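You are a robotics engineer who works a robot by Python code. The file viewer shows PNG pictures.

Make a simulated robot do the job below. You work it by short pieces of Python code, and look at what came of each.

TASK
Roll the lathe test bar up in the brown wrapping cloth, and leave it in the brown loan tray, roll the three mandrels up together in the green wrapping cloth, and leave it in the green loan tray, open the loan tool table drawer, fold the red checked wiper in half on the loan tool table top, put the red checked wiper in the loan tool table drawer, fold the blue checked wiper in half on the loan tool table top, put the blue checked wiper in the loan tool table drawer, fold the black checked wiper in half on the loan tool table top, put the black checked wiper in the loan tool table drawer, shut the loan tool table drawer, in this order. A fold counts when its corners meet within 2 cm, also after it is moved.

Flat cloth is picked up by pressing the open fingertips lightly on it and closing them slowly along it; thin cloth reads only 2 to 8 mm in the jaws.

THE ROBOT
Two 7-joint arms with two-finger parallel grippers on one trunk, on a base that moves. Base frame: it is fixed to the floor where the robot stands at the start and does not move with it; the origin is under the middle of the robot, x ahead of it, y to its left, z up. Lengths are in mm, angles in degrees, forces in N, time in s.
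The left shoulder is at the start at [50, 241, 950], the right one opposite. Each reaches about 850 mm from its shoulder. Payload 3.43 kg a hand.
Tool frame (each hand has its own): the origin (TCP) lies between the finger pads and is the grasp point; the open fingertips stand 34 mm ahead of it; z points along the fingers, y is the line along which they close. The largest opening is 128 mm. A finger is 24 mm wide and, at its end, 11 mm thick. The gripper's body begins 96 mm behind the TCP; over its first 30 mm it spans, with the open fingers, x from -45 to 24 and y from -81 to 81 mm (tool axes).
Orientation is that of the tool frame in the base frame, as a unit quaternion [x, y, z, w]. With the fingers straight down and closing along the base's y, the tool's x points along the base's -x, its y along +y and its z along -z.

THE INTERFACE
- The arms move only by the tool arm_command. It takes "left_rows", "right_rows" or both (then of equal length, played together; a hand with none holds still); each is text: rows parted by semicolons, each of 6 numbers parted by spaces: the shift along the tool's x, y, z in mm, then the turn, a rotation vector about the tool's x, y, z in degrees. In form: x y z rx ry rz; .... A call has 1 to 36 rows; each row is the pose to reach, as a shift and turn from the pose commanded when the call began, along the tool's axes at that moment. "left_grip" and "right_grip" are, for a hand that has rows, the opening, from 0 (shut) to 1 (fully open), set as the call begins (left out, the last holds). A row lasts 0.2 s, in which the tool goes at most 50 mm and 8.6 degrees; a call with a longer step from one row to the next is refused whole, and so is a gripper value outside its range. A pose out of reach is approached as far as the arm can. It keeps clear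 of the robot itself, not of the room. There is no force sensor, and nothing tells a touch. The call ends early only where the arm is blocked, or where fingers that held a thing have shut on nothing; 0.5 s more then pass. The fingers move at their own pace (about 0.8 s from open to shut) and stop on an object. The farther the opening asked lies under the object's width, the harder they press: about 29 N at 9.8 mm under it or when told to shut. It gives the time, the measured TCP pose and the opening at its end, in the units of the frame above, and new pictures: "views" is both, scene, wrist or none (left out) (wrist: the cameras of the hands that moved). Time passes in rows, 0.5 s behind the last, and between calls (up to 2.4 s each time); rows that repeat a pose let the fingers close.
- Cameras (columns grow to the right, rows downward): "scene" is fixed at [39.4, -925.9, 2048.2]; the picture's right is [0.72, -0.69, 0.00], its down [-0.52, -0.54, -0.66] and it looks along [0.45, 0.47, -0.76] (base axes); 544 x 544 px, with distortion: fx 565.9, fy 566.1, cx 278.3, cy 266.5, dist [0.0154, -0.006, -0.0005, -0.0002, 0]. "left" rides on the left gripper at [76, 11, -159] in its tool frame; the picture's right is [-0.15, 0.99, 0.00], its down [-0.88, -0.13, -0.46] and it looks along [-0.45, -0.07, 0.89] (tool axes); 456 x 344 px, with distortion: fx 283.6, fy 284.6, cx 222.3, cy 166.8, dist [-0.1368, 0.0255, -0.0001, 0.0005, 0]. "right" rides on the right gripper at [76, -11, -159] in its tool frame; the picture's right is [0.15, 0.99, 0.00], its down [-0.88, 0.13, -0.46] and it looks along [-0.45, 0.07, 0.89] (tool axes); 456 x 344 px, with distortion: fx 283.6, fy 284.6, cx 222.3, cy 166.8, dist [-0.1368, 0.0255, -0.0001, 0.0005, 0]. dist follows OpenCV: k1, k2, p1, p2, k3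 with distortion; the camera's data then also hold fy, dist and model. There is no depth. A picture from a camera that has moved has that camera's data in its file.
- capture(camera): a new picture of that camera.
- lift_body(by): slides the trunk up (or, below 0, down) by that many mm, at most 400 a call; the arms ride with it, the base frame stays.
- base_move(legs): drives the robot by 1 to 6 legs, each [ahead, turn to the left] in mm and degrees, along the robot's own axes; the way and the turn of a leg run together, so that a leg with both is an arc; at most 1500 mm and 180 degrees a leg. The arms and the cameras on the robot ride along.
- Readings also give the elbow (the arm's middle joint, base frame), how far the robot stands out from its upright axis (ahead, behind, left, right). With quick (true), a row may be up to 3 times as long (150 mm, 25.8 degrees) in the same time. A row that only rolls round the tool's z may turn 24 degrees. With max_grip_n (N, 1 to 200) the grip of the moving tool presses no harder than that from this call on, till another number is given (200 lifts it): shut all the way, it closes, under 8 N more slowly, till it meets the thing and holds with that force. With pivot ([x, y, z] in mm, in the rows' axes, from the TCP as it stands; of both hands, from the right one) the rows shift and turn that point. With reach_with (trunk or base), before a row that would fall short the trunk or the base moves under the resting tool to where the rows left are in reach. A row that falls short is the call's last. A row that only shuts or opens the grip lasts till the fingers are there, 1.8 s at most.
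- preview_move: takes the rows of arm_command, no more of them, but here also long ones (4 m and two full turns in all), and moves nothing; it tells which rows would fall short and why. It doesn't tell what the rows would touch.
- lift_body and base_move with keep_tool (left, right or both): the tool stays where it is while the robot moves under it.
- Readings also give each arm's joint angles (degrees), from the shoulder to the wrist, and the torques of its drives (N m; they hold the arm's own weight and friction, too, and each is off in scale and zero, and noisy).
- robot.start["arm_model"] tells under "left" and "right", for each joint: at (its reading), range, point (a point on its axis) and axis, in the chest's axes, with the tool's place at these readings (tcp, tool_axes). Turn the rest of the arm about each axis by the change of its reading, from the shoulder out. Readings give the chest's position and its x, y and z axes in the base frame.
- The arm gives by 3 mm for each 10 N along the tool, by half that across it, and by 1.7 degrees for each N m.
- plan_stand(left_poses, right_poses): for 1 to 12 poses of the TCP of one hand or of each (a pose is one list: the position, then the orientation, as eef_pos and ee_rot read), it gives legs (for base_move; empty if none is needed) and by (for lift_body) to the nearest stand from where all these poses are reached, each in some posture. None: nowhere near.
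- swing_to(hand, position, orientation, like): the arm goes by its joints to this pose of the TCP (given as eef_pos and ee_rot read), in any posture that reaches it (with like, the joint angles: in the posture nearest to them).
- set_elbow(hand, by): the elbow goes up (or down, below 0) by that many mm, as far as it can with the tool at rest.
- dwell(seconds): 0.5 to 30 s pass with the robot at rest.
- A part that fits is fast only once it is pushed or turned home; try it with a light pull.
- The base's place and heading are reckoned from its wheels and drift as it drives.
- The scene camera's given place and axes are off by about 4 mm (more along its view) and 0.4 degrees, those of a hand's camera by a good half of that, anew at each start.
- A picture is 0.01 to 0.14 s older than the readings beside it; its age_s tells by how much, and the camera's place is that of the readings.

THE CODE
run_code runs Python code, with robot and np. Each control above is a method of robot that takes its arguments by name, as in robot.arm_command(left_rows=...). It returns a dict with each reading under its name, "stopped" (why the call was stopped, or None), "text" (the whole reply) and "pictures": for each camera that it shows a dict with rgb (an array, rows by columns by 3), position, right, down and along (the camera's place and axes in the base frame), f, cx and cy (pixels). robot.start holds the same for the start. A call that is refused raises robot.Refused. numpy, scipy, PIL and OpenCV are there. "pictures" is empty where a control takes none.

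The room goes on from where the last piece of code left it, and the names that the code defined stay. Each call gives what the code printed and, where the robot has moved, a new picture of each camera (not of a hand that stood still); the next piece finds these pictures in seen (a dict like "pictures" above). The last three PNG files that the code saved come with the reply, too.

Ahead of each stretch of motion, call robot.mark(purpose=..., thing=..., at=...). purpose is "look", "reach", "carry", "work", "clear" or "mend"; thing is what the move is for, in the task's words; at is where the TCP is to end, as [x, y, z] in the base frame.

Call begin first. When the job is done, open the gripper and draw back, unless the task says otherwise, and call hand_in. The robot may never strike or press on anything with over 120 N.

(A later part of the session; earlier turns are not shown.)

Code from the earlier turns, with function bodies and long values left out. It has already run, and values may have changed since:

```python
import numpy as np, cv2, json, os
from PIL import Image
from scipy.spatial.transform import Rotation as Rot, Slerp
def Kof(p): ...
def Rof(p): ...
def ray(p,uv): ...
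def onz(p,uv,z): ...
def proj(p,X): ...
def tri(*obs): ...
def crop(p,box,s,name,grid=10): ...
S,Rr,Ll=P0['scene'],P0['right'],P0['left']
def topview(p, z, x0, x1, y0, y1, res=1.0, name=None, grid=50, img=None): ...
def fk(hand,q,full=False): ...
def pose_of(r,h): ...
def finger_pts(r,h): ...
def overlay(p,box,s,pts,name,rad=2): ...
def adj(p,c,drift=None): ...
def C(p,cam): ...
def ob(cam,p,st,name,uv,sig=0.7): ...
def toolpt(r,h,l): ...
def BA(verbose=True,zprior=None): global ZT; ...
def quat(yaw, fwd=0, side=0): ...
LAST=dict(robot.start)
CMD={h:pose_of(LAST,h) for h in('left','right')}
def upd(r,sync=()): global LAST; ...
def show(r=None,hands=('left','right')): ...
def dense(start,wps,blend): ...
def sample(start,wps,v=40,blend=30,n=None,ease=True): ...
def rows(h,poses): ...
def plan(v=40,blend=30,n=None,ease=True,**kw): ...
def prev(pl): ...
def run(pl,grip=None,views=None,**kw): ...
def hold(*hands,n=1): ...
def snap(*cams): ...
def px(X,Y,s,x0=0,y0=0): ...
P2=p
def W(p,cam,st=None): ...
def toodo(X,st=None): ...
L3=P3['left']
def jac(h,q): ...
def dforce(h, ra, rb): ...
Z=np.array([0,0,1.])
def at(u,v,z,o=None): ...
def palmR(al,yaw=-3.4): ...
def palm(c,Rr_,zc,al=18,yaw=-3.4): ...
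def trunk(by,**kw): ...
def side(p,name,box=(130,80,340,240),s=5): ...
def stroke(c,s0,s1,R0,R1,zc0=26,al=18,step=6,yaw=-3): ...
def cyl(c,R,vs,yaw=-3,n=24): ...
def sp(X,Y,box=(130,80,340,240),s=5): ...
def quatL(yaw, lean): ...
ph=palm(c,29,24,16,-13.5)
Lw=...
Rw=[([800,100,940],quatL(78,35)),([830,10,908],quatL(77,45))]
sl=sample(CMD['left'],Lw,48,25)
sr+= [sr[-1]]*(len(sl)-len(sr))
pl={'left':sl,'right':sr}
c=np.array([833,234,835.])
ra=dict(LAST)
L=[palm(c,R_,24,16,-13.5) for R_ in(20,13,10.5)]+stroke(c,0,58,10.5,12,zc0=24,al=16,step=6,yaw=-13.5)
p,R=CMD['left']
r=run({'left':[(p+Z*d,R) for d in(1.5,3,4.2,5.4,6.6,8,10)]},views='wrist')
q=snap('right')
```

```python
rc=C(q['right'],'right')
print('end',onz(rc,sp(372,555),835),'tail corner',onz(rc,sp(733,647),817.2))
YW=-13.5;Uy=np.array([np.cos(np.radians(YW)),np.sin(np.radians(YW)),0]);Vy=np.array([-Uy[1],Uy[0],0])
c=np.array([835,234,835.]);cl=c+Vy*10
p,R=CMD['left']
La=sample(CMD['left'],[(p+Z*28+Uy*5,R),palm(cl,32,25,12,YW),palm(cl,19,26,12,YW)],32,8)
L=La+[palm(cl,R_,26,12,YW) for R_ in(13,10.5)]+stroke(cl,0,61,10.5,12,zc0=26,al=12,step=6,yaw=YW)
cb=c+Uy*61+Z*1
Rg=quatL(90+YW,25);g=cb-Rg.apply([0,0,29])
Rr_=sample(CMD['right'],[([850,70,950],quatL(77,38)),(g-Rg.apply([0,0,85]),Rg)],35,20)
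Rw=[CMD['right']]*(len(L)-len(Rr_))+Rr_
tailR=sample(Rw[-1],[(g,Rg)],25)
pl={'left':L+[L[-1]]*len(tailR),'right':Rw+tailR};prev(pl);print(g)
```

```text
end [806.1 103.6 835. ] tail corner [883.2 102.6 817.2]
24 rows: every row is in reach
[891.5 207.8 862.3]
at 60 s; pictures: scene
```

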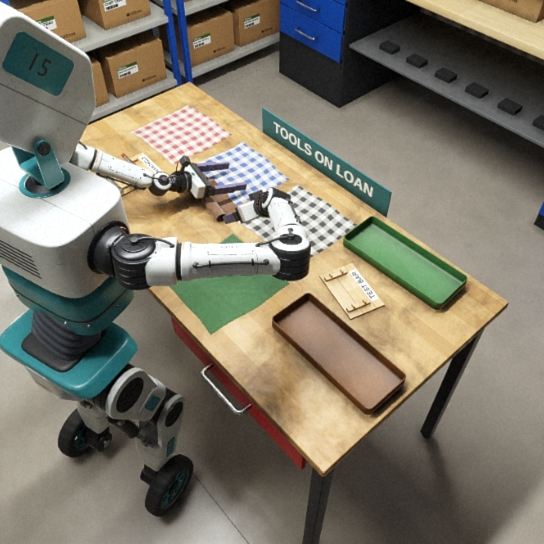

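```python
robot.mark(purpose='mend',thing='lathe test bar in the brown wrapping cloth',at=list(np.round(L[-1][0])))
r=run({'left':L},grip={'left':128},views='wrist');show()
q=snap('right');side(q['right'],'r1.png')
```

```text
t 63.9 stopped None base [256.6, 32.9, 15.0] chest [256.6, 33.1, 1199.5]
  left [935.9 220.8 855.3] err [1.1 0.5 4.1] rot err [ 0.7 -0.1 -0.1] open 128.1 q [64.8, 14.3, -106.6, 57.8, -49.7, -28.0, -43.2] elb [494.0, 406.0, 1065.0]
  right [829.3   9.9 907.8] err [-0.7 -0.1 -0.2] rot err [-0.1 -0.1 -0.2] open 109.7 q [83.7, 55.3, -104.2, 94.4, 114.5, -31.6, -41.7] elb [614.0, -374.0, 1173.0]
at 64 s; pictures: scene, left, r1.png
```

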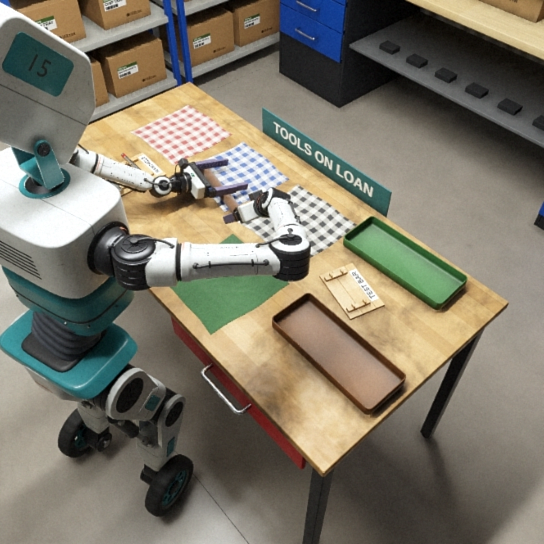

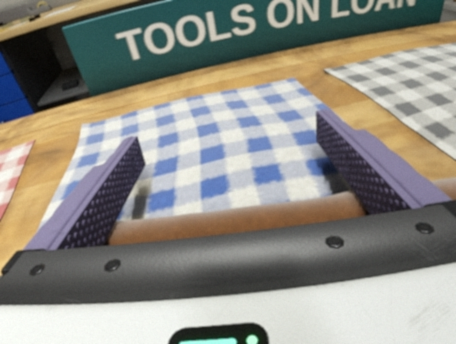

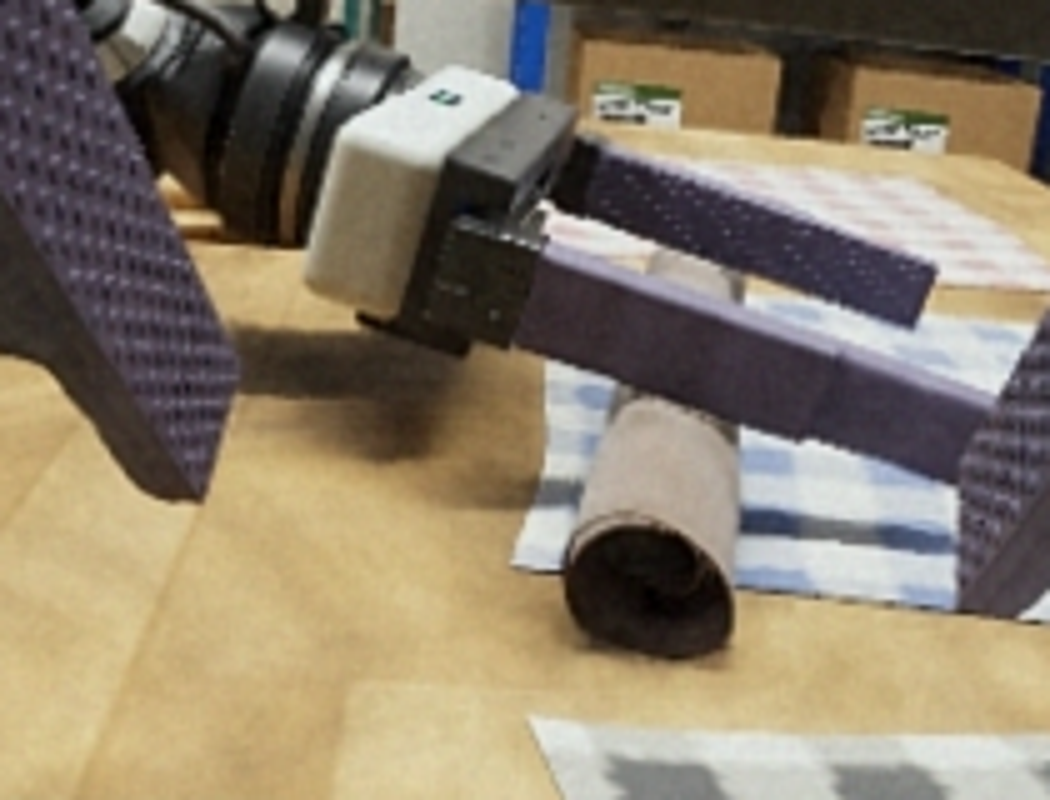

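```python
rc=C(q['right'],'right');print('end',onz(rc,sp(650,590),835),onz(rc,sp(680,425),835))
robot.mark(purpose='reach',thing='lathe test bar rolled in the brown wrapping cloth',at=list(np.round(g)))
r=run({'right':sample(CMD['right'],[([850,70,950],quatL(77,38)),(g-Rg.apply([0,0,80]),Rg)],40,20)},grip={'right':52},views='wrist');show()
topview(C(r['pictures']['right'],'right'),836,780,980,70,400,0.33,'t.png',grid=20);
```

```text
end [861.3  94.  835. ] [885.3 188.6 835. ]
t 65.5 stopped None base [256.5, 32.9, 15.0] chest [256.7, 33.0, 1199.5]
  left [936.1 220.6 855.2] err [1.3 0.3 4. ] rot err [ 0.7  0.  -0.1] open 128.1 q [64.9, 14.3, -106.6, 57.8, -49.5, -28.0, -43.4] elb [494.0, 405.0, 1065.0]
  right [882.7 174.9 934.8] err [-0.9 -0.1  0. ] rot err [ 0.1 -0.2 -0.1] open 51.5 q [92.8, 12.0, -108.1, 54.3, 113.4, -54.4, -25.7] elb [676.0, -152.9, 1208.0]
at 65 s; pictures: scene, right, t.png
```

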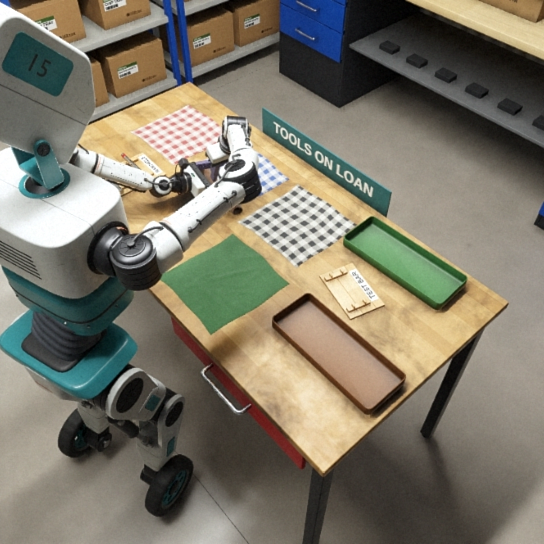

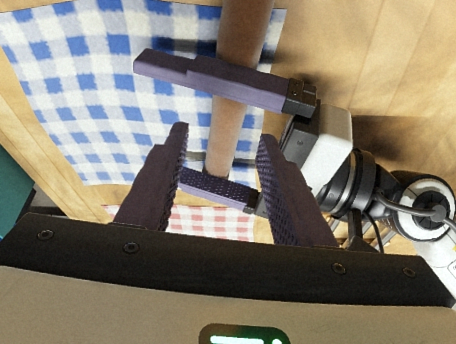

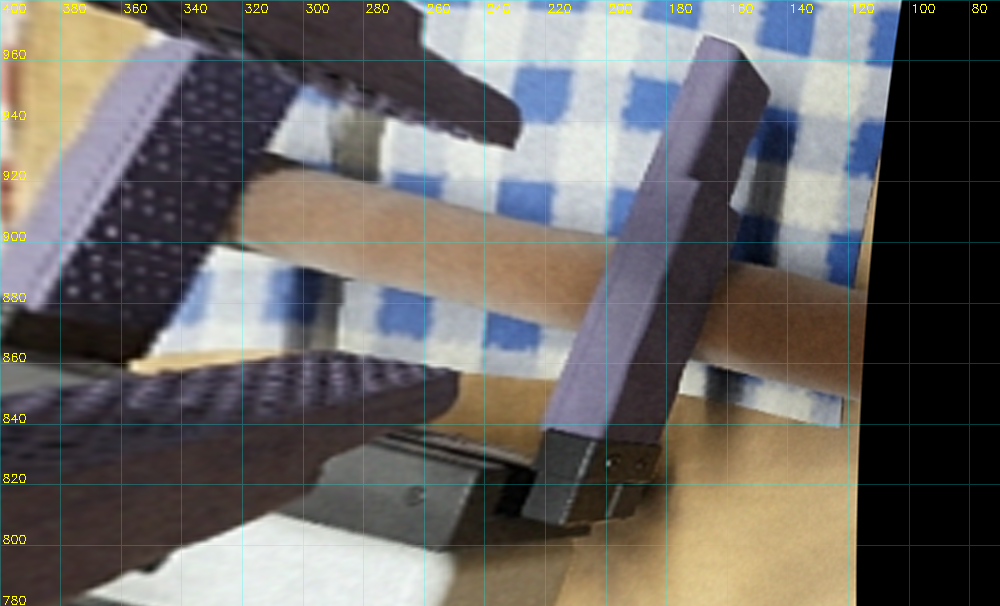

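```python
cb=np.array([890.5,221,836.]);Rg=quatL(77.2,25);g=cb-Rg.apply([0,0,27])
pl=plan(right=[(g-Rg.apply([0,0,45]),Rg),(g,Rg)],v=22,blend=8);prev(pl)
run(pl);show()
r=run(hold('right'),grip={'right':0},views='both');show()
```

```text
5 rows: every row is in reach
t 66.8 stopped None base [256.5, 33.0, 15.0] chest [256.7, 33.2, 1199.5]
  left [936.1 220.8 855.2] err [1.3 0.5 4. ] rot err [ 0.6  0.  -0. ] open 128.1 q [64.9, 14.3, -106.6, 57.8, -49.5, -28.0, -43.4] elb [494.0, 405.0, 1065.0]
  right [886.9 210.2 861.2] err [-1.1  0.3  0.7] rot err [ 0.3  0.1 -0.1] open 51.5 q [81.8, 0.6, -104.9, 34.6, 112.5, -53.3, -34.8] elb [659.1, -93.0, 1150.0]
t 68.0 stopped None base [256.5, 33.0, 15.0] chest [256.6, 33.2, 1199.5]
  left [936.1 220.8 855.2] err [1.3 0.5 4. ] rot err [0.7 0.  0. ] open 127.9 q [64.8, 14.3, -106.6, 57.8, -49.5, -28.0, -43.3] elb [494.0, 405.0, 1065.0]
  right [886.3 210.3 860.8] err [-1.7  0.4  0.3] rot err [ 0.4  0.1 -0.1] open 30.2 q [81.8, 0.8, -104.9, 35.0, 112.4, -53.0, -34.8] elb [660.0, -94.0, 1150.0]
at 68 s; pictures: scene, right
```

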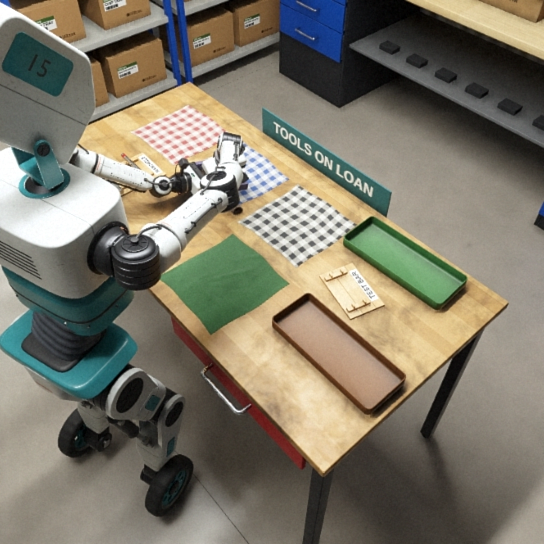

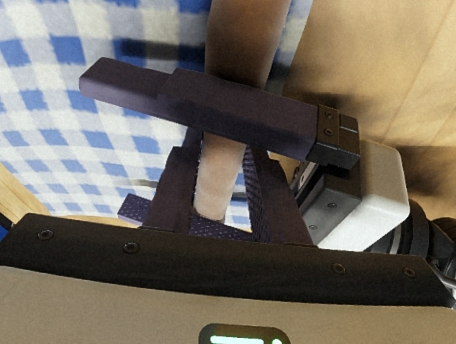

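```python
robot.mark(purpose='carry',thing='lathe test bar rolled in the brown wrapping cloth',at=[668,-470,865])
p,R=CMD['left']
sl=sample(CMD['left'],[(p+Z*14-Uy*3,R),(p+Z*22-Uy*110,R),(p+Z*55-Uy*160+Vy*25,R)],36,8)
pr,Rr2=CMD['right']
sr=[CMD['right']]*4+sample(CMD['right'],[(pr+Z*55+[-8,-8,0],Rr2)],20)
n=max(len(sl),len(sr));sl+=[sl[-1]]*(n-len(sl));sr+=[sr[-1]]*(n-len(sr))
pl={'left':sl,'right':sr};prev(pl)
r=run(pl,views='both');show()
```

```text
8 rows: every row is in reach
t 70.7 stopped None base [256.5, 33.0, 15.0] chest [258.2, 33.7, 1199.6]
  left [785.2 282.2 906. ] err [ 0.2  0.2 -0.2] rot err [ 0.1  0.2 -0.1] open 128.1 q [69.9, 45.3, -112.2, 105.0, -42.2, -42.1, -58.6] elb [398.0, 535.0, 1113.0]
  right [879.1 202.7 915.7] err [-0.9  0.8  0.2] rot err [0.2 0.2 0. ] open 30.3 q [90.1, 6.5, -108.0, 47.8, 114.1, -54.0, -27.5] elb [671.0, -123.0, 1194.0]
at 71 s; pictures: scene, right, left
```

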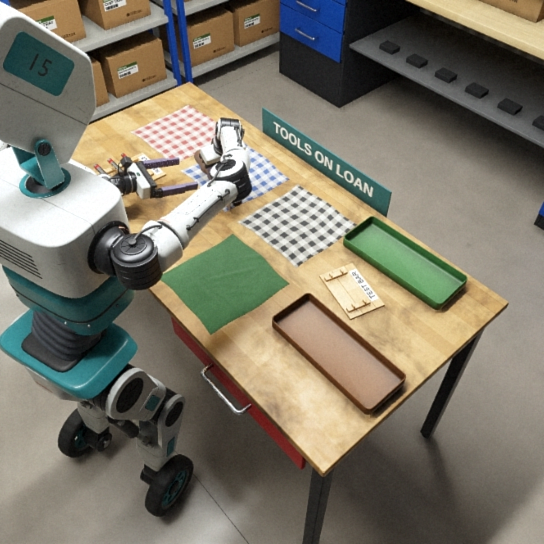

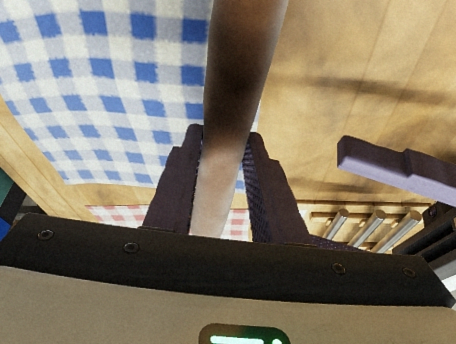

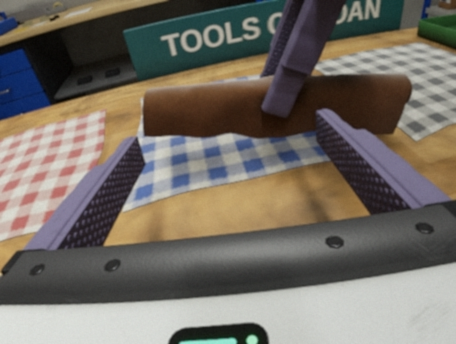

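```python
crop(seen['left'],(120,40,440,180),4,'l1.png',0)
lc=C(seen['left'],'left')
# points on the vertical plane through the roll's back
n_=np.array([np.cos(np.radians(-12.8)),np.sin(np.radians(-12.8)),0]);cc=pose_of(LAST,'right')[0]+pose_of(LAST,'right')[1].apply([0,0,27])
def onplane(p,uv,P,n): d=ray(p,uv);o=p['position'];return o+d*((P-o)@n)/(d@n)
print('centre',cc)
for uv in[(144,92),(144,136),(220,134),(275,138),(392,135),(411,82)]: print(uv,onplane(lc,uv,cc-n_*12,n_))
crop(S,(260,280,420,425),7,'s.png',10)
```

```text
centre [881.6 213.9 891.3]
(144, 92) [894.6 325.7 918.2]
(144, 136) [897.8 339.5 873.9]
(220, 134) [881.5 267.7 863.2]
(275, 138) [869.7 215.8 849.4]
(392, 135) [842.   94.  833.1]
(411, 82) [840.5  87.3 891.7]
at 71 s; pictures: l1.png, s.png
```

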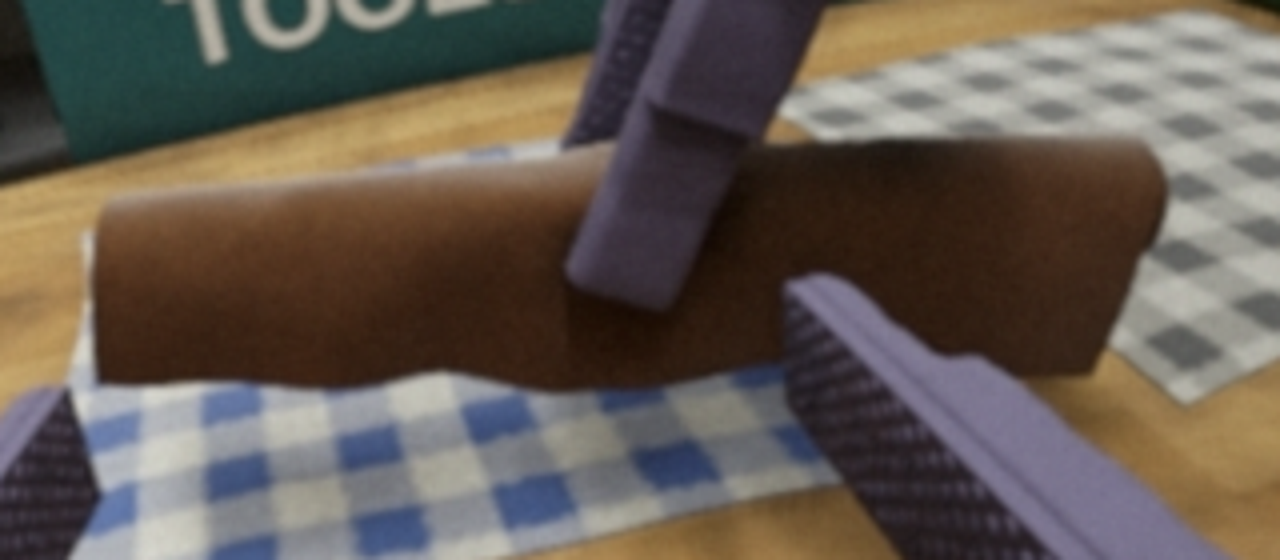

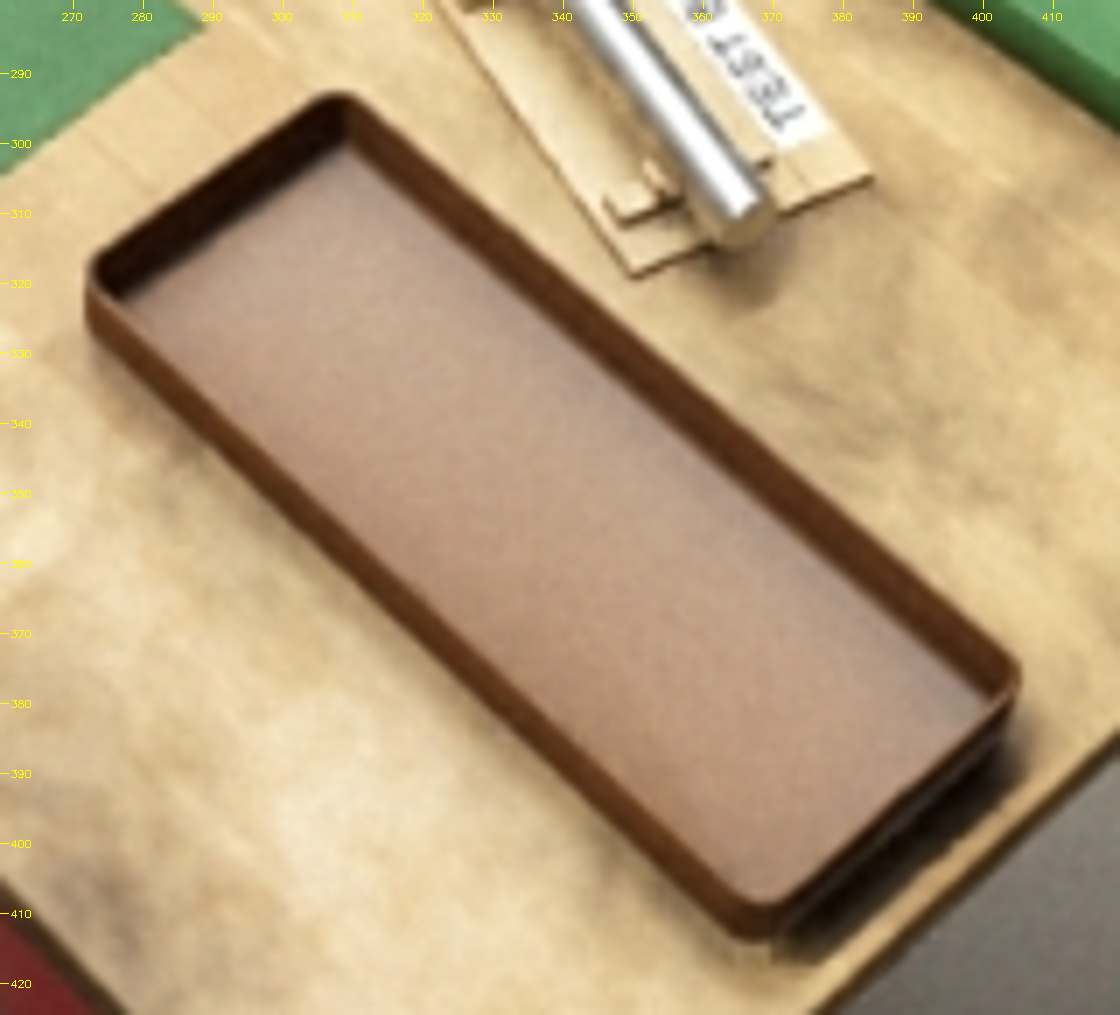

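```python
Sc=C(S,'scene');pc=C(P2,'right')
for H in(840,845,850):
    print(H,'scene rim: near',[toodo(onz(Sc,px(*u,7,260,280),H)) for u in((110,297),(735,893))],'far',[toodo(onz(Sc,px(*u,7,260,280),H)) for u in((370,105),(1000,648))],
     'ends',[toodo(onz(Sc,px(*u,7,260,280),H)) for u in((215,168),(900,795))])
    print('   hand rim: far',[onz(pc,px(*u,3),H) for u in((941,400),(938,20))],'near',[onz(pc,px(*u,3),H) for u in((1312,380),(1360,130))],'end',onz(pc,px(1130,450,3),H))
print('near foot',[toodo(onz(Sc,px(*u,7,260,280),816)) for u in((100,340),(720,932))])
print('floor far',[toodo(onz(Sc,px(*u,7,260,280),820)) for u in((350,150),(985,697))])
```

```text
840 scene rim: near [array([ 644.1, -303.8,  840. ]), array([ 626. , -623.4,  840. ])] far [array([ 780.7, -307.9,  840. ]), array([ 764.8, -627.2,  840. ])] ends [array([ 715.3, -288. ,  840. ]), array([ 694.4, -638.8,  840. ])]
   hand rim: far [array([ 771.2, -318.3,  840. ]), array([ 766.4, -440.1,  840. ])] near [array([ 628.5, -304.9,  840. ]), array([ 622.8, -393.1,  840. ])] end [ 699.8 -287.4  840. ]
845 scene rim: near [array([ 641.6, -306.3,  845. ]), array([ 623.5, -624.7,  845. ])] far [array([ 777.7, -310.5,  845. ]), array([ 761.8, -628.4,  845. ])] ends [array([ 712.5, -290.6,  845. ]), array([ 691.7, -640. ,  845. ])]
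   hand rim: far [array([ 772.6, -320.4,  845. ]), array([ 767.9, -440.1,  845. ])] near [array([ 632.4, -307.3,  845. ]), array([ 626.9, -393.8,  845. ])] end [ 702.5 -290.1  845. ]
850 scene rim: near [array([ 639.1, -308.9,  850. ]), array([ 621.1, -625.9,  850. ])] far [array([ 774.6, -313. ,  850. ]), array([ 758.8, -629.6,  850. ])] ends [array([ 709.7, -293.3,  850. ]), array([ 689. , -641.1,  850. ])]
   hand rim: far [array([ 774. , -322.5,  850. ]), array([ 769.4, -440. ,  850. ])] near [array([ 636.4, -309.6,  850. ]), array([ 631. , -394.6,  850. ])] end [ 705.2 -292.7  850. ]
near foot [array([ 639.6, -303.2,  816. ]), array([ 622.9, -623.3,  816. ])]
floor far [array([ 771. , -307.9,  820. ]), array([ 757.1, -630.7,  820. ])]
at 71 s; pictures: none, as the robot has not moved
```

```python
robot.mark(purpose='carry',thing='lathe test bar rolled in the brown wrapping cloth',at=[660,-476,861])
Rt=quatL(86.8,20)
def tcp_for(cen,R,d=27): return np.array(cen,float)-R.apply([0,0,d])
Rw=[(tcp_for([850,120,925],quatL(79,21)),quatL(79,21)),(tcp_for([735,-420,930],Rt),Rt),(tcp_for([722,-467,895],Rt),Rt)]
Lw=[([700,400,975],Rot.from_euler('z',-5,degrees=True)*quat(-130,35)),([646,478,950],quat(-94))]
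pl=plan(right=Rw,left=Lw,v=44,blend=35);prev(pl)
r=run(pl,grip={'left':36},views='both');show()
topview(C(r['pictures']['right'],'right'),851,600,800,-600,-270,0.33,'t.png',grid=20);
crop(r['pictures']['scene'],(260,260,420,425),6,'s.png',0)
```

```text
18 rows: every row is in reach
t 75.1 stopped None base [256.5, 33.0, 15.0] chest [258.0, 33.0, 1200.5]
  left [646.5 476.8 951.4] err [ 0.5 -1.2  1.4] rot err [ 0.2  0.2 -0.1] open 35.8 q [108.9, 53.9, -118.9, 93.1, 100.5, -76.4, -73.7] elb [366.0, 560.0, 1255.0]
  right [ 719.7 -476.2  918.6] err [-1.8  0.  -1.8] rot err [ 0.2  0.3 -0.3] open 30.3 q [109.3, 98.2, -116.8, 73.8, 109.7, -84.5, -97.8] elb [425.0, -492.0, 1183.0]
at 75 s; pictures: scene, right, left, t.png, s.png
```

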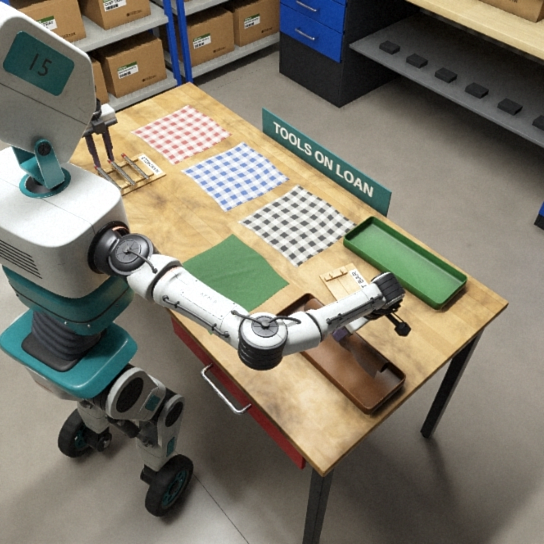

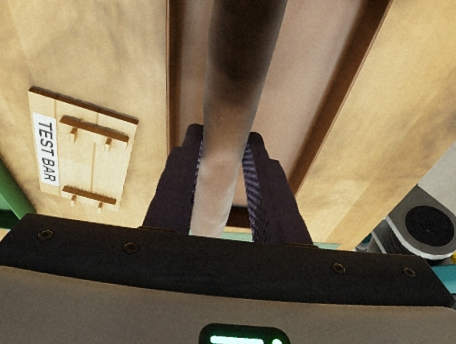

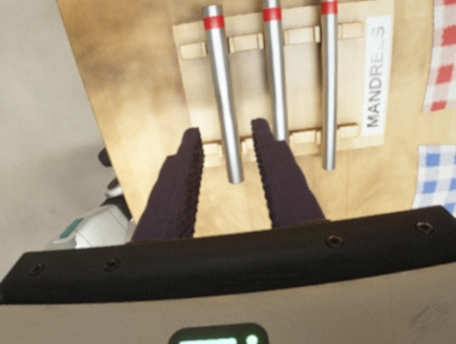

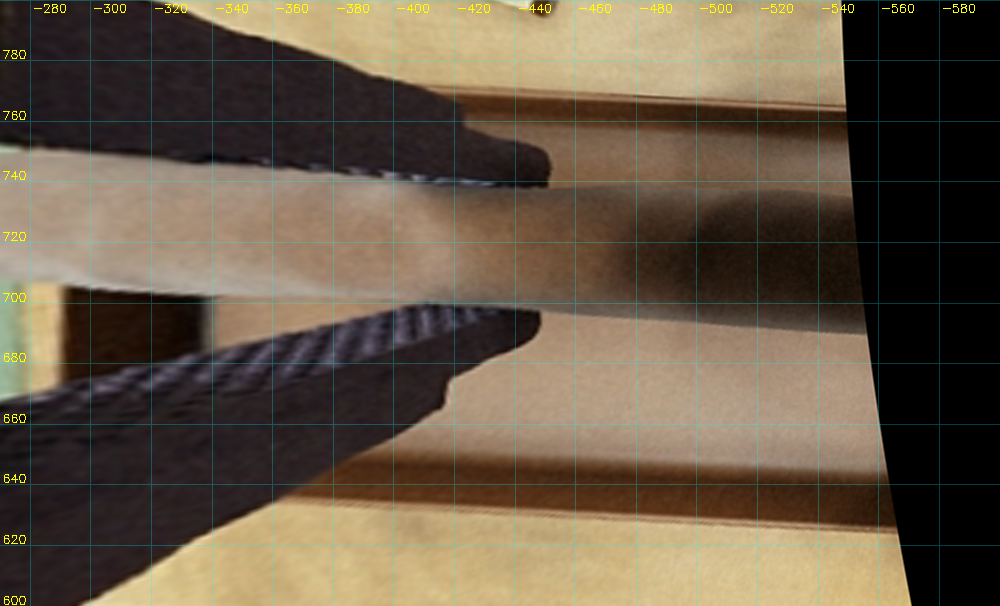

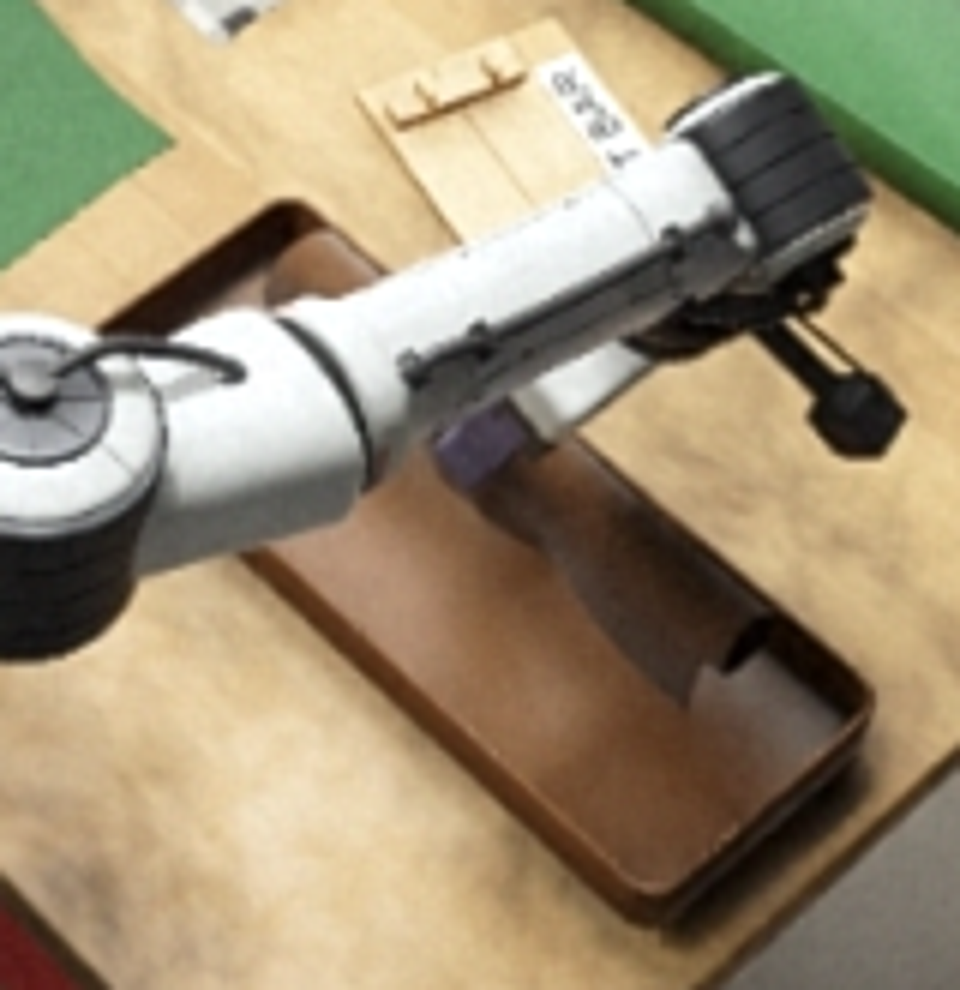

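```python
ra=dict(LAST)
pl=plan(right=[(tcp_for([718,-467,862],Rt),Rt),(tcp_for([690,-466,845],Rt),Rt),(tcp_for([661.5,-465,840],Rt),Rt),(tcp_for([661.5,-465,834.5],Rt),Rt)],v=14,blend=5)
r=run(pl,views='both');show(hands=['right']);print(dforce('right',ra,LAST))
crop(r['pictures']['scene'],(260,260,420,425),6,'s.png',0)
```

```text
t 77.9 stopped None base [256.6, 32.9, 15.0] chest [257.4, 33.8, 1200.8]
  right [ 662.3 -473.6  865.1] err [1.3 0.6 5.2] rot err [ 0.6 -0.7 -0. ] open 30.3 q [106.8, 108.2, -121.2, 83.2, 107.7, -76.6, -100.5] elb [373.0, -496.0, 1168.0]
[ 4.7 -0.7 19.2]
at 78 s; pictures: scene, right, s.png
```

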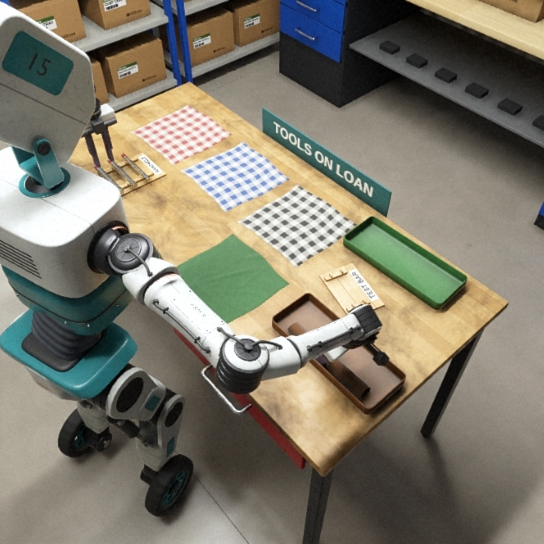

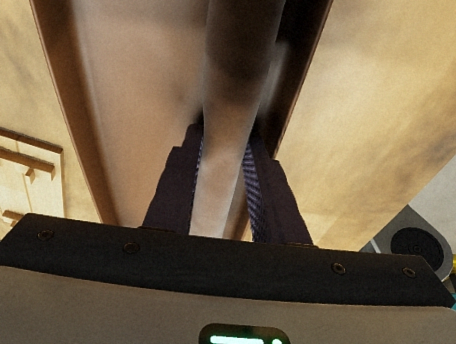

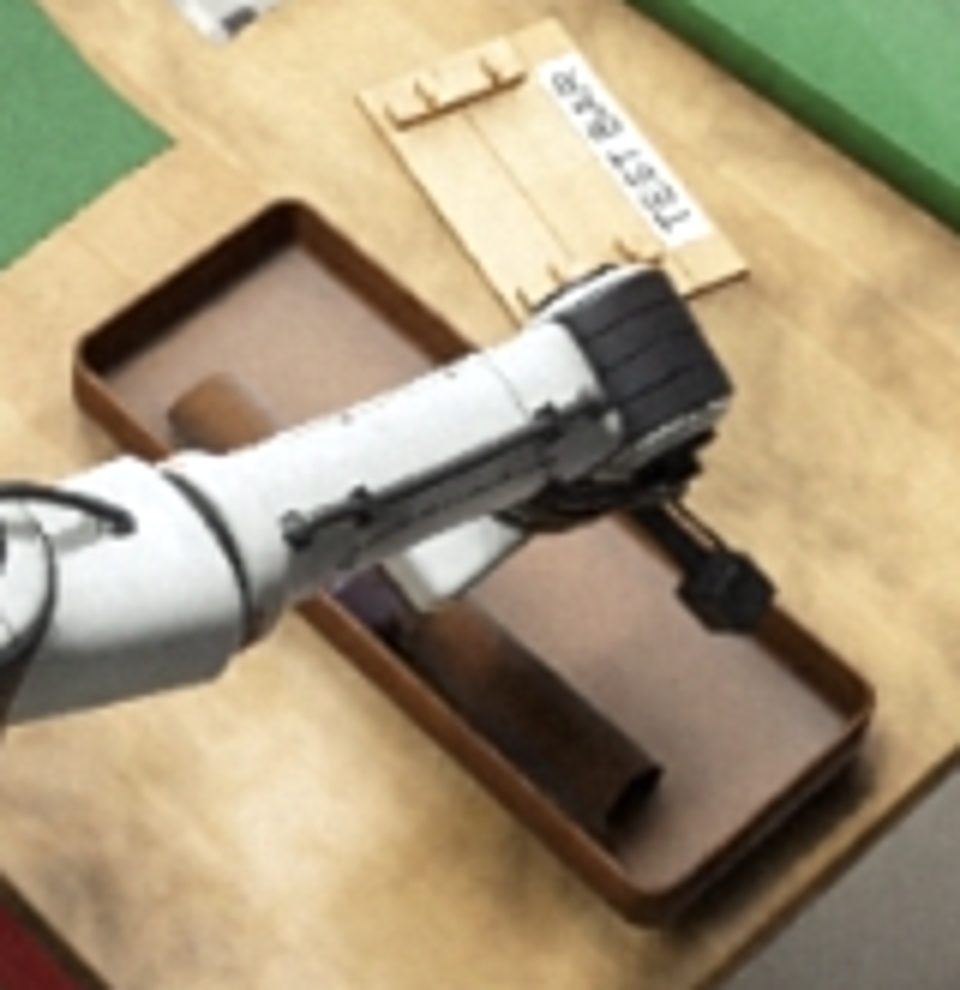

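```python
robot.mark(purpose='clear',thing='lathe test bar rolled in the brown wrapping cloth',at=[665,-500,940])
before=seen['right']
p,R=CMD['right']
r=run({'right':[(p+[1.5,0,2.5],R),(p+[4,0,4],R),(p+[4,0,4],R)]},grip={'right':38},views='wrist');show(hands=['right']);print(dforce('right',ra,LAST))
a=np.hstack([before['rgb'][0:240,150:330],r['pictures']['right']['rgb'][0:240,150:330]]);Image.fromarray(a).resize((1440,960),Image.BICUBIC).save('r1.png')
```

```text
t 78.9 stopped None base [256.5, 33.0, 15.0] chest [257.2, 33.6, 1200.5]
  right [ 662.4 -472.9  862.3] err [-2.6  1.3 -1.6] rot err [ 0.   0.1 -0.1] open 38.6 q [106.5, 107.5, -121.6, 83.2, 107.5, -76.4, -99.8] elb [376.0, -496.0, 1169.0]
[-0.   0.1 11.2]
at 79 s; pictures: scene, right, r1.png
```

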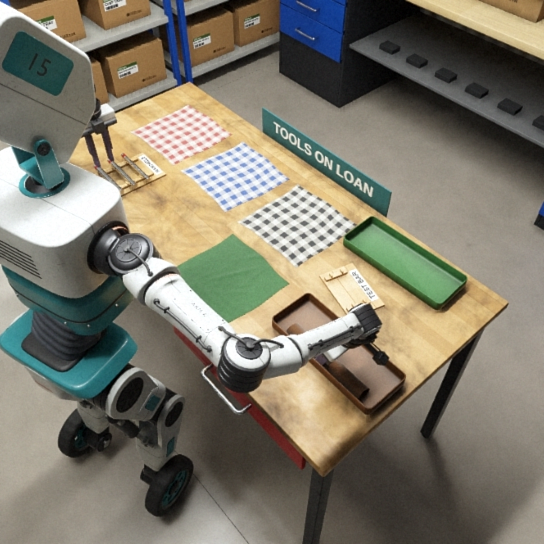

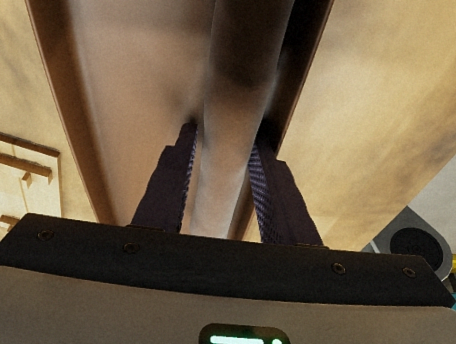

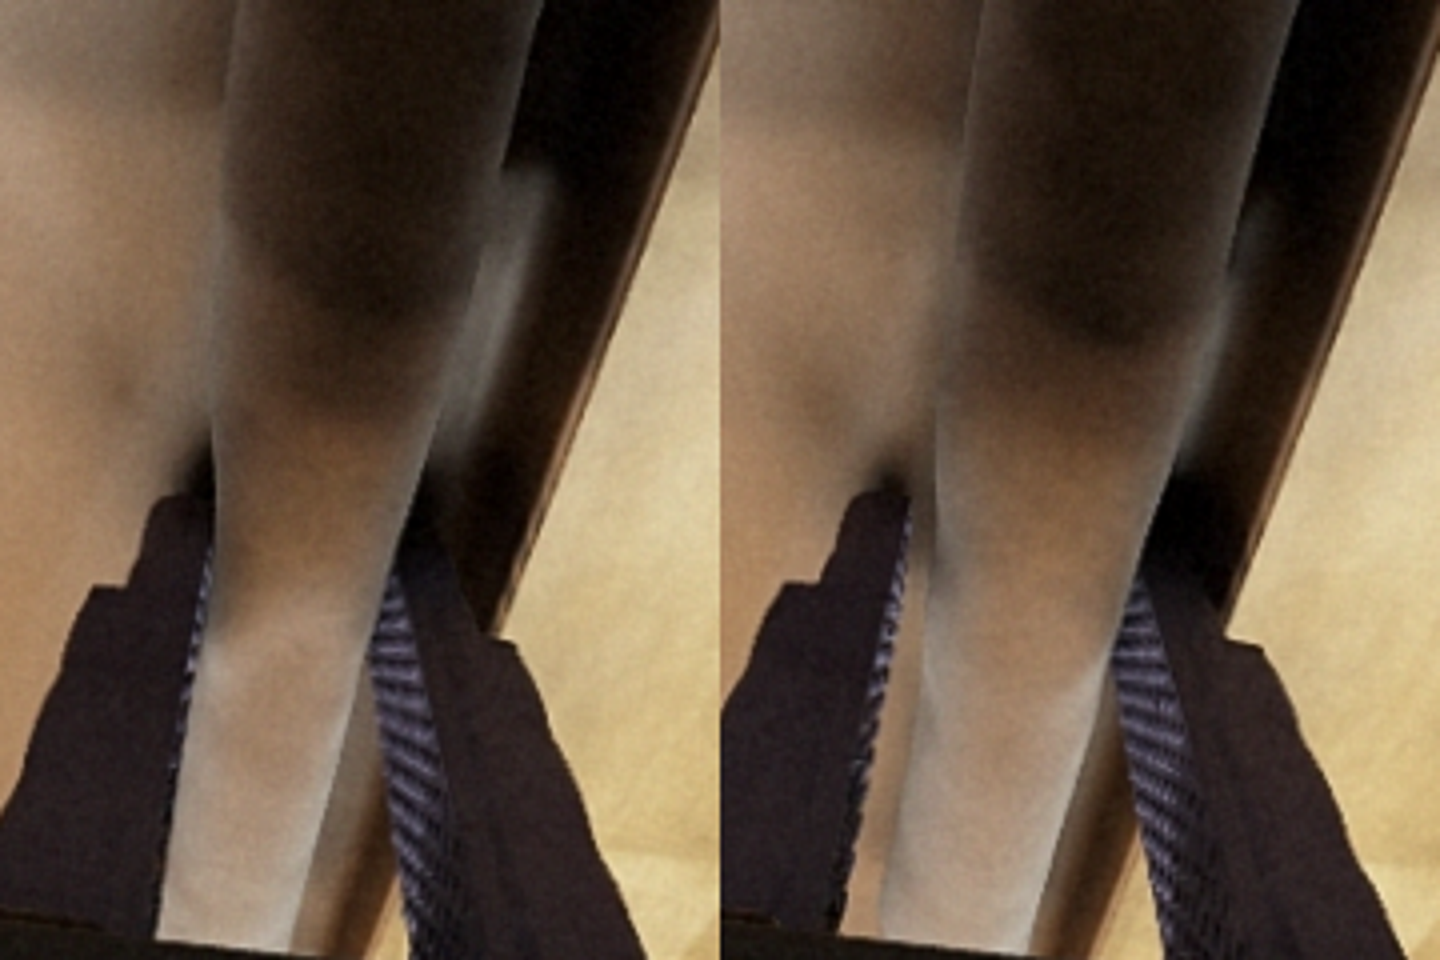

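```python
p,R=CMD['right']
rows_=[(p-R.apply([0,0,d]),R) for d in(4,9,15,22,32)]
rows_+=sample(rows_[-1],[(p-R.apply([0,0,60])+[5,15,45],quatL(86.8,10))],35)
r=run({'right':rows_},views='both');show(hands=['right'])
crop(r['pictures']['scene'],(260,260,420,425),6,'s.png',0)
P7=snap('left')['left']
crop(P7,(160,0,400,200),5,'l1.png',10)
```

```text
t 81.2 stopped None base [256.6, 32.9, 15.0] chest [257.5, 33.4, 1200.4]
  right [ 666.9 -479.7  964.2] err [-1.9  0.  -1.1] rot err [ 0.3 -0.1 -0.2] open 38.4 q [105.7, 109.6, -100.4, 93.4, 95.4, -94.1, -86.9] elb [365.0, -496.0, 1174.0]
at 81 s; pictures: scene, right, s.png, l1.png
```

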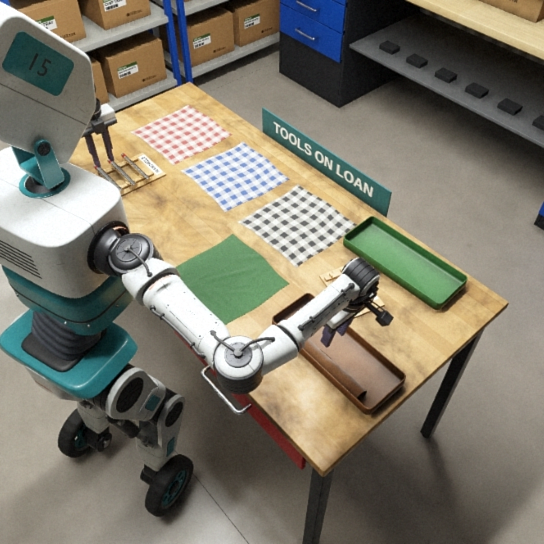

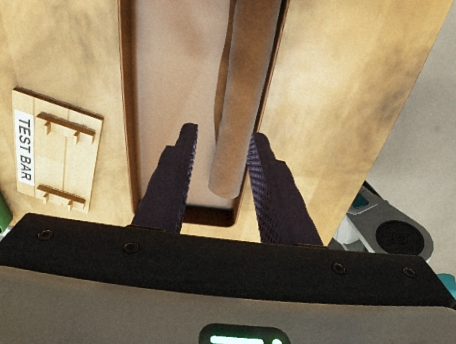

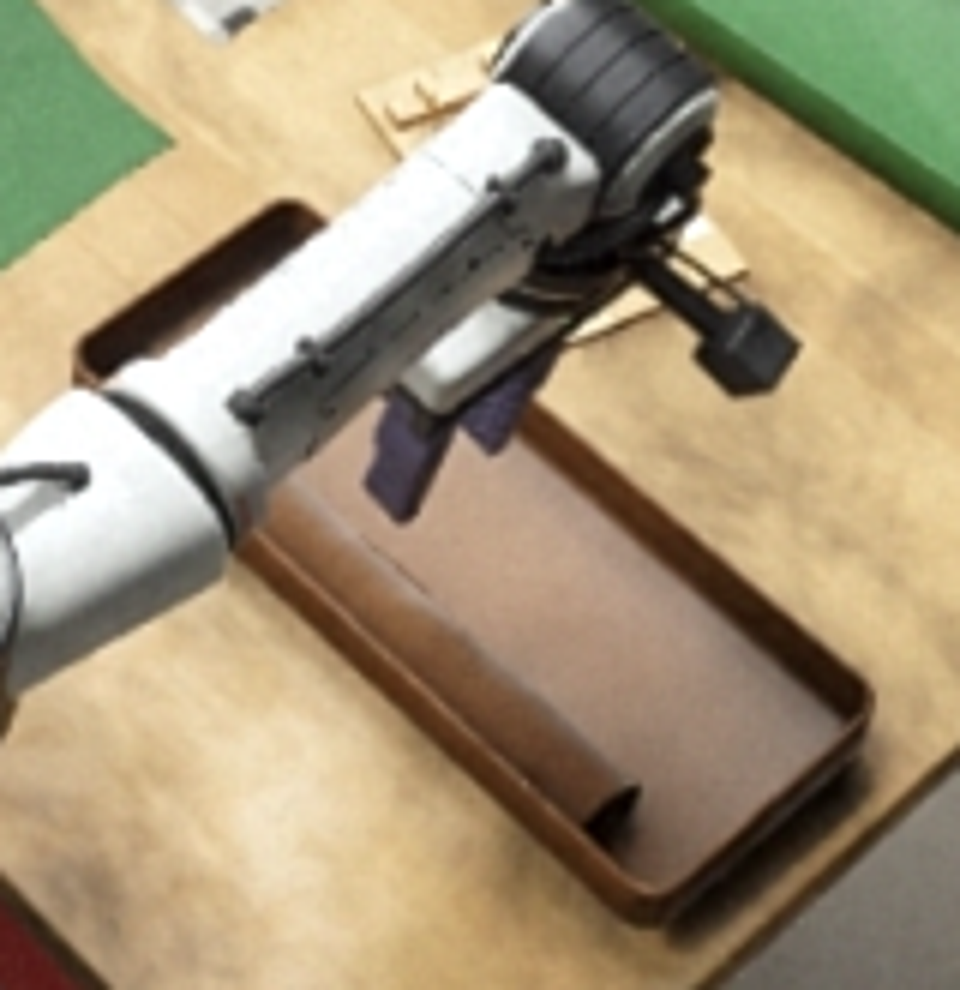

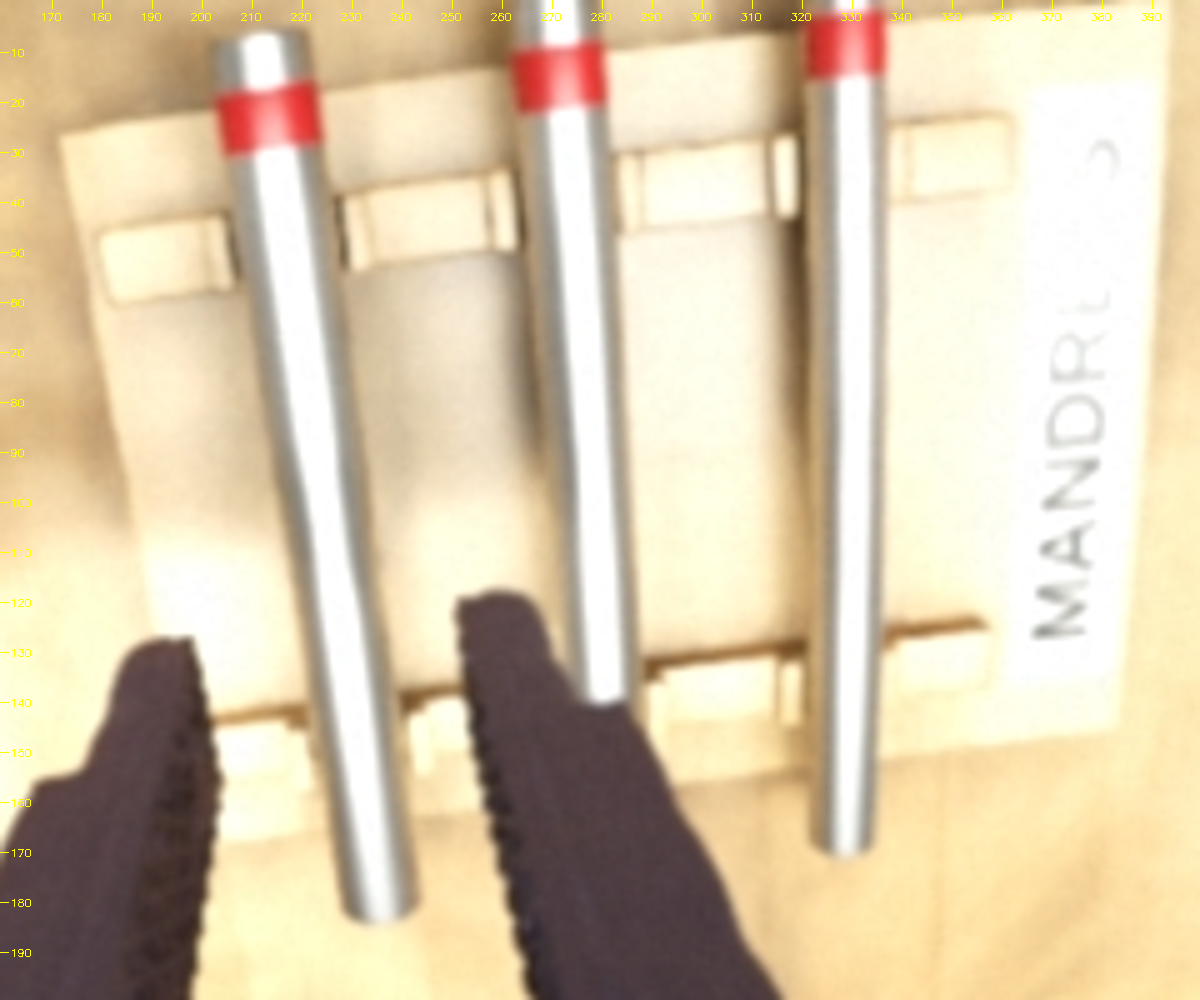

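```python
l7=C(P7,'left');l3=C(L3,'left')
def plane_of(p,a,b):
    n=np.cross(ray(p,a),ray(p,b));n/=np.linalg.norm(n);return n,n@p['position']
def axis_from(views,ys):
    out=[]
    pls=[plane_of(*v) for v in views]
    for y in ys:
        A=np.array([[n[0],n[2]] for n,d in pls]);b=np.array([d-n[1]*y for n,d in pls]);x,z=np.linalg.lstsq(A,b,rcond=None)[0];out.append(np.array([x,y,z]))
    return out
M7=[((268,120),(380,905)),((560,80),(605,690)),((845,45),(843,840))]
M3=[((637,20),(641,562)),((918,20),(890,537)),((1172,20),(1123,510))]
Wd=[(217,320),(513,607),(805,886)]
for m7,m3,w in zip(M7,M3,Wd):
    ax=axis_from([(l7,px(*m7[0],5,160,0),px(*m7[1],5,160,0)),(l3,px(*m3[0],5,190,0),px(*m3[1],5,190,0))],[400,480,555]);z=ax[1][2]
    print(ax,'dia',np.linalg.norm(onz(l7,px(w[0],m7[0][1],5,160,0),z)-onz(l7,px(w[1],m7[0][1],5,160,0),z)),'band',onz(l7,px(*m7[0],5,160,0),z),'end',onz(l3,px(*m3[1],5,190,0),z))
print(onz(l7,px(262,40,5,160,0),846))
```

```text
[array([640.3, 400. , 844.5]), array([646.5, 480. , 844.5]), array([652.2, 555. , 844.5])] dia 17.591055678320874 band [652.2 554.8 844.5] end [640.4 401.2 844.5]
[array([691.3, 400. , 841.9]), array([697.2, 480. , 842.2]), array([702.7, 555. , 842.5])] dia 16.15540276669254 band [702.4 550.7 842.2] end [690.8 396.5 842.2]
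[array([740.8, 400. , 841.3]), array([748.1, 480. , 838. ]), array([755. , 555. , 834.9])] dia 14.540532579703983 band [753.3 547.3 838. ] end [742.6 392.3 838. ]
[654.2 567.4 846. ]
at 81 s; pictures: none, as the robot has not moved
```

```python
RM=quat(-94.4)
MP=[np.array([646.8,484,875.5]),np.array([697.4,480,874.5]),np.array([747,476,873.5])]
robot.mark(purpose='reach',thing='mandrel',at=list(MP[0]))
pl=plan(left=[(MP[0]+Z*35,RM),(MP[0],RM)],right=[([560,-255,960],quat(86.6))],v=46,blend=12);prev(pl)
run(pl,grip={'right':40})
r=run(hold('left'),grip={'left':0},views='both');show()
q=snap('right');topview(C(q['right'],'right'),817.2,470,830,-260,100,0.4,'t.png',grid=20);
```

```text
7 rows: right hand would fall short: row 6, 7 (row 6: joint 4 at its end (1 is at the shoulder); short by 9.0 mm and 0.0 degrees; the last pose is in reach with the trunk moved by -150.0 mm; with reach_with the robot looks for a place from which the rows are in reach)
!! time: 82.9
left_eef_pos: [647.2, 484.3, 883.2]
left_ee_rot: [0.735, 0.678, 0.0, -0.001]
left_opening: 35.8
left_joint angles: [101.5, 52.3, -121.7, 90.0, 97.5, -67.7, -75.2]
left_joint torques: [9.67, -1.32, 7.54, -1.77, -0.08, 0.11, 0.09]
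left_elbow: [378.0, 558.0, 1231.0]
right_eef_pos: [572.2, -280.2, 960.1]
right_ee_rot: [-0.685, 0.729, 0.008, 0.006]
right_opening: 38.4
right_joint angles: [103.5, 110.4, -102.2, 143.8, 88.6, -93.3, -37.7]
right_joint torques: [0.43, -1.98, 5.09, -0.74, 0.07, 0.16, 0.06]
right_elbow: [360.0, -496.0, 1175.0]
right hand out of reach, approached as far as the arm can: row 6 (row 6: joint 4 at its end (1 is at the shoulder); short by 9.0 mm and 0.0 degrees)
left joints allow a turn about the tool's z of: [90.0, -250.0]
right joints allow a turn about the tool's z of: [210.0, -130.0]
trunk travel left (down, up): [-372.0, 30.0]
robot x, y, heading: [256.6, 32.9, 15.0]
stands out: [560.0, 280.0, 550.0, 600.0]
chest position: [257.4, 33.2, 1200.5]
chest axes: [[0.9668, 0.2556, 0.0001], [-0.2556, 0.9668, 0.0003], [-0.0001, -0.0003, 1.0]]
t 83.8 stopped None base [256.5, 32.9, 15.0] chest [256.7, 32.7, 1200.6]
  left [648.4 483.6 889.3] err [ 1.6 -0.4 13.8] rot err [ 0.1 -0.2 -0.2] open 0.0 q [102.0, 52.4, -121.4, 90.1, 97.7, -68.3, -75.2] elb [378.0, 558.0, 1233.0]
  right [ 572.  -281.   959.9] err [ 12.  -26.   -0.1] rot err [ 1.5  0.2 -0.2] open 38.4 q [103.5, 110.5, -102.2, 143.5, 88.8, -93.2, -38.1] elb [360.0, -496.0, 1175.0]
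at 84 s; pictures: scene, right, left, t.png
```

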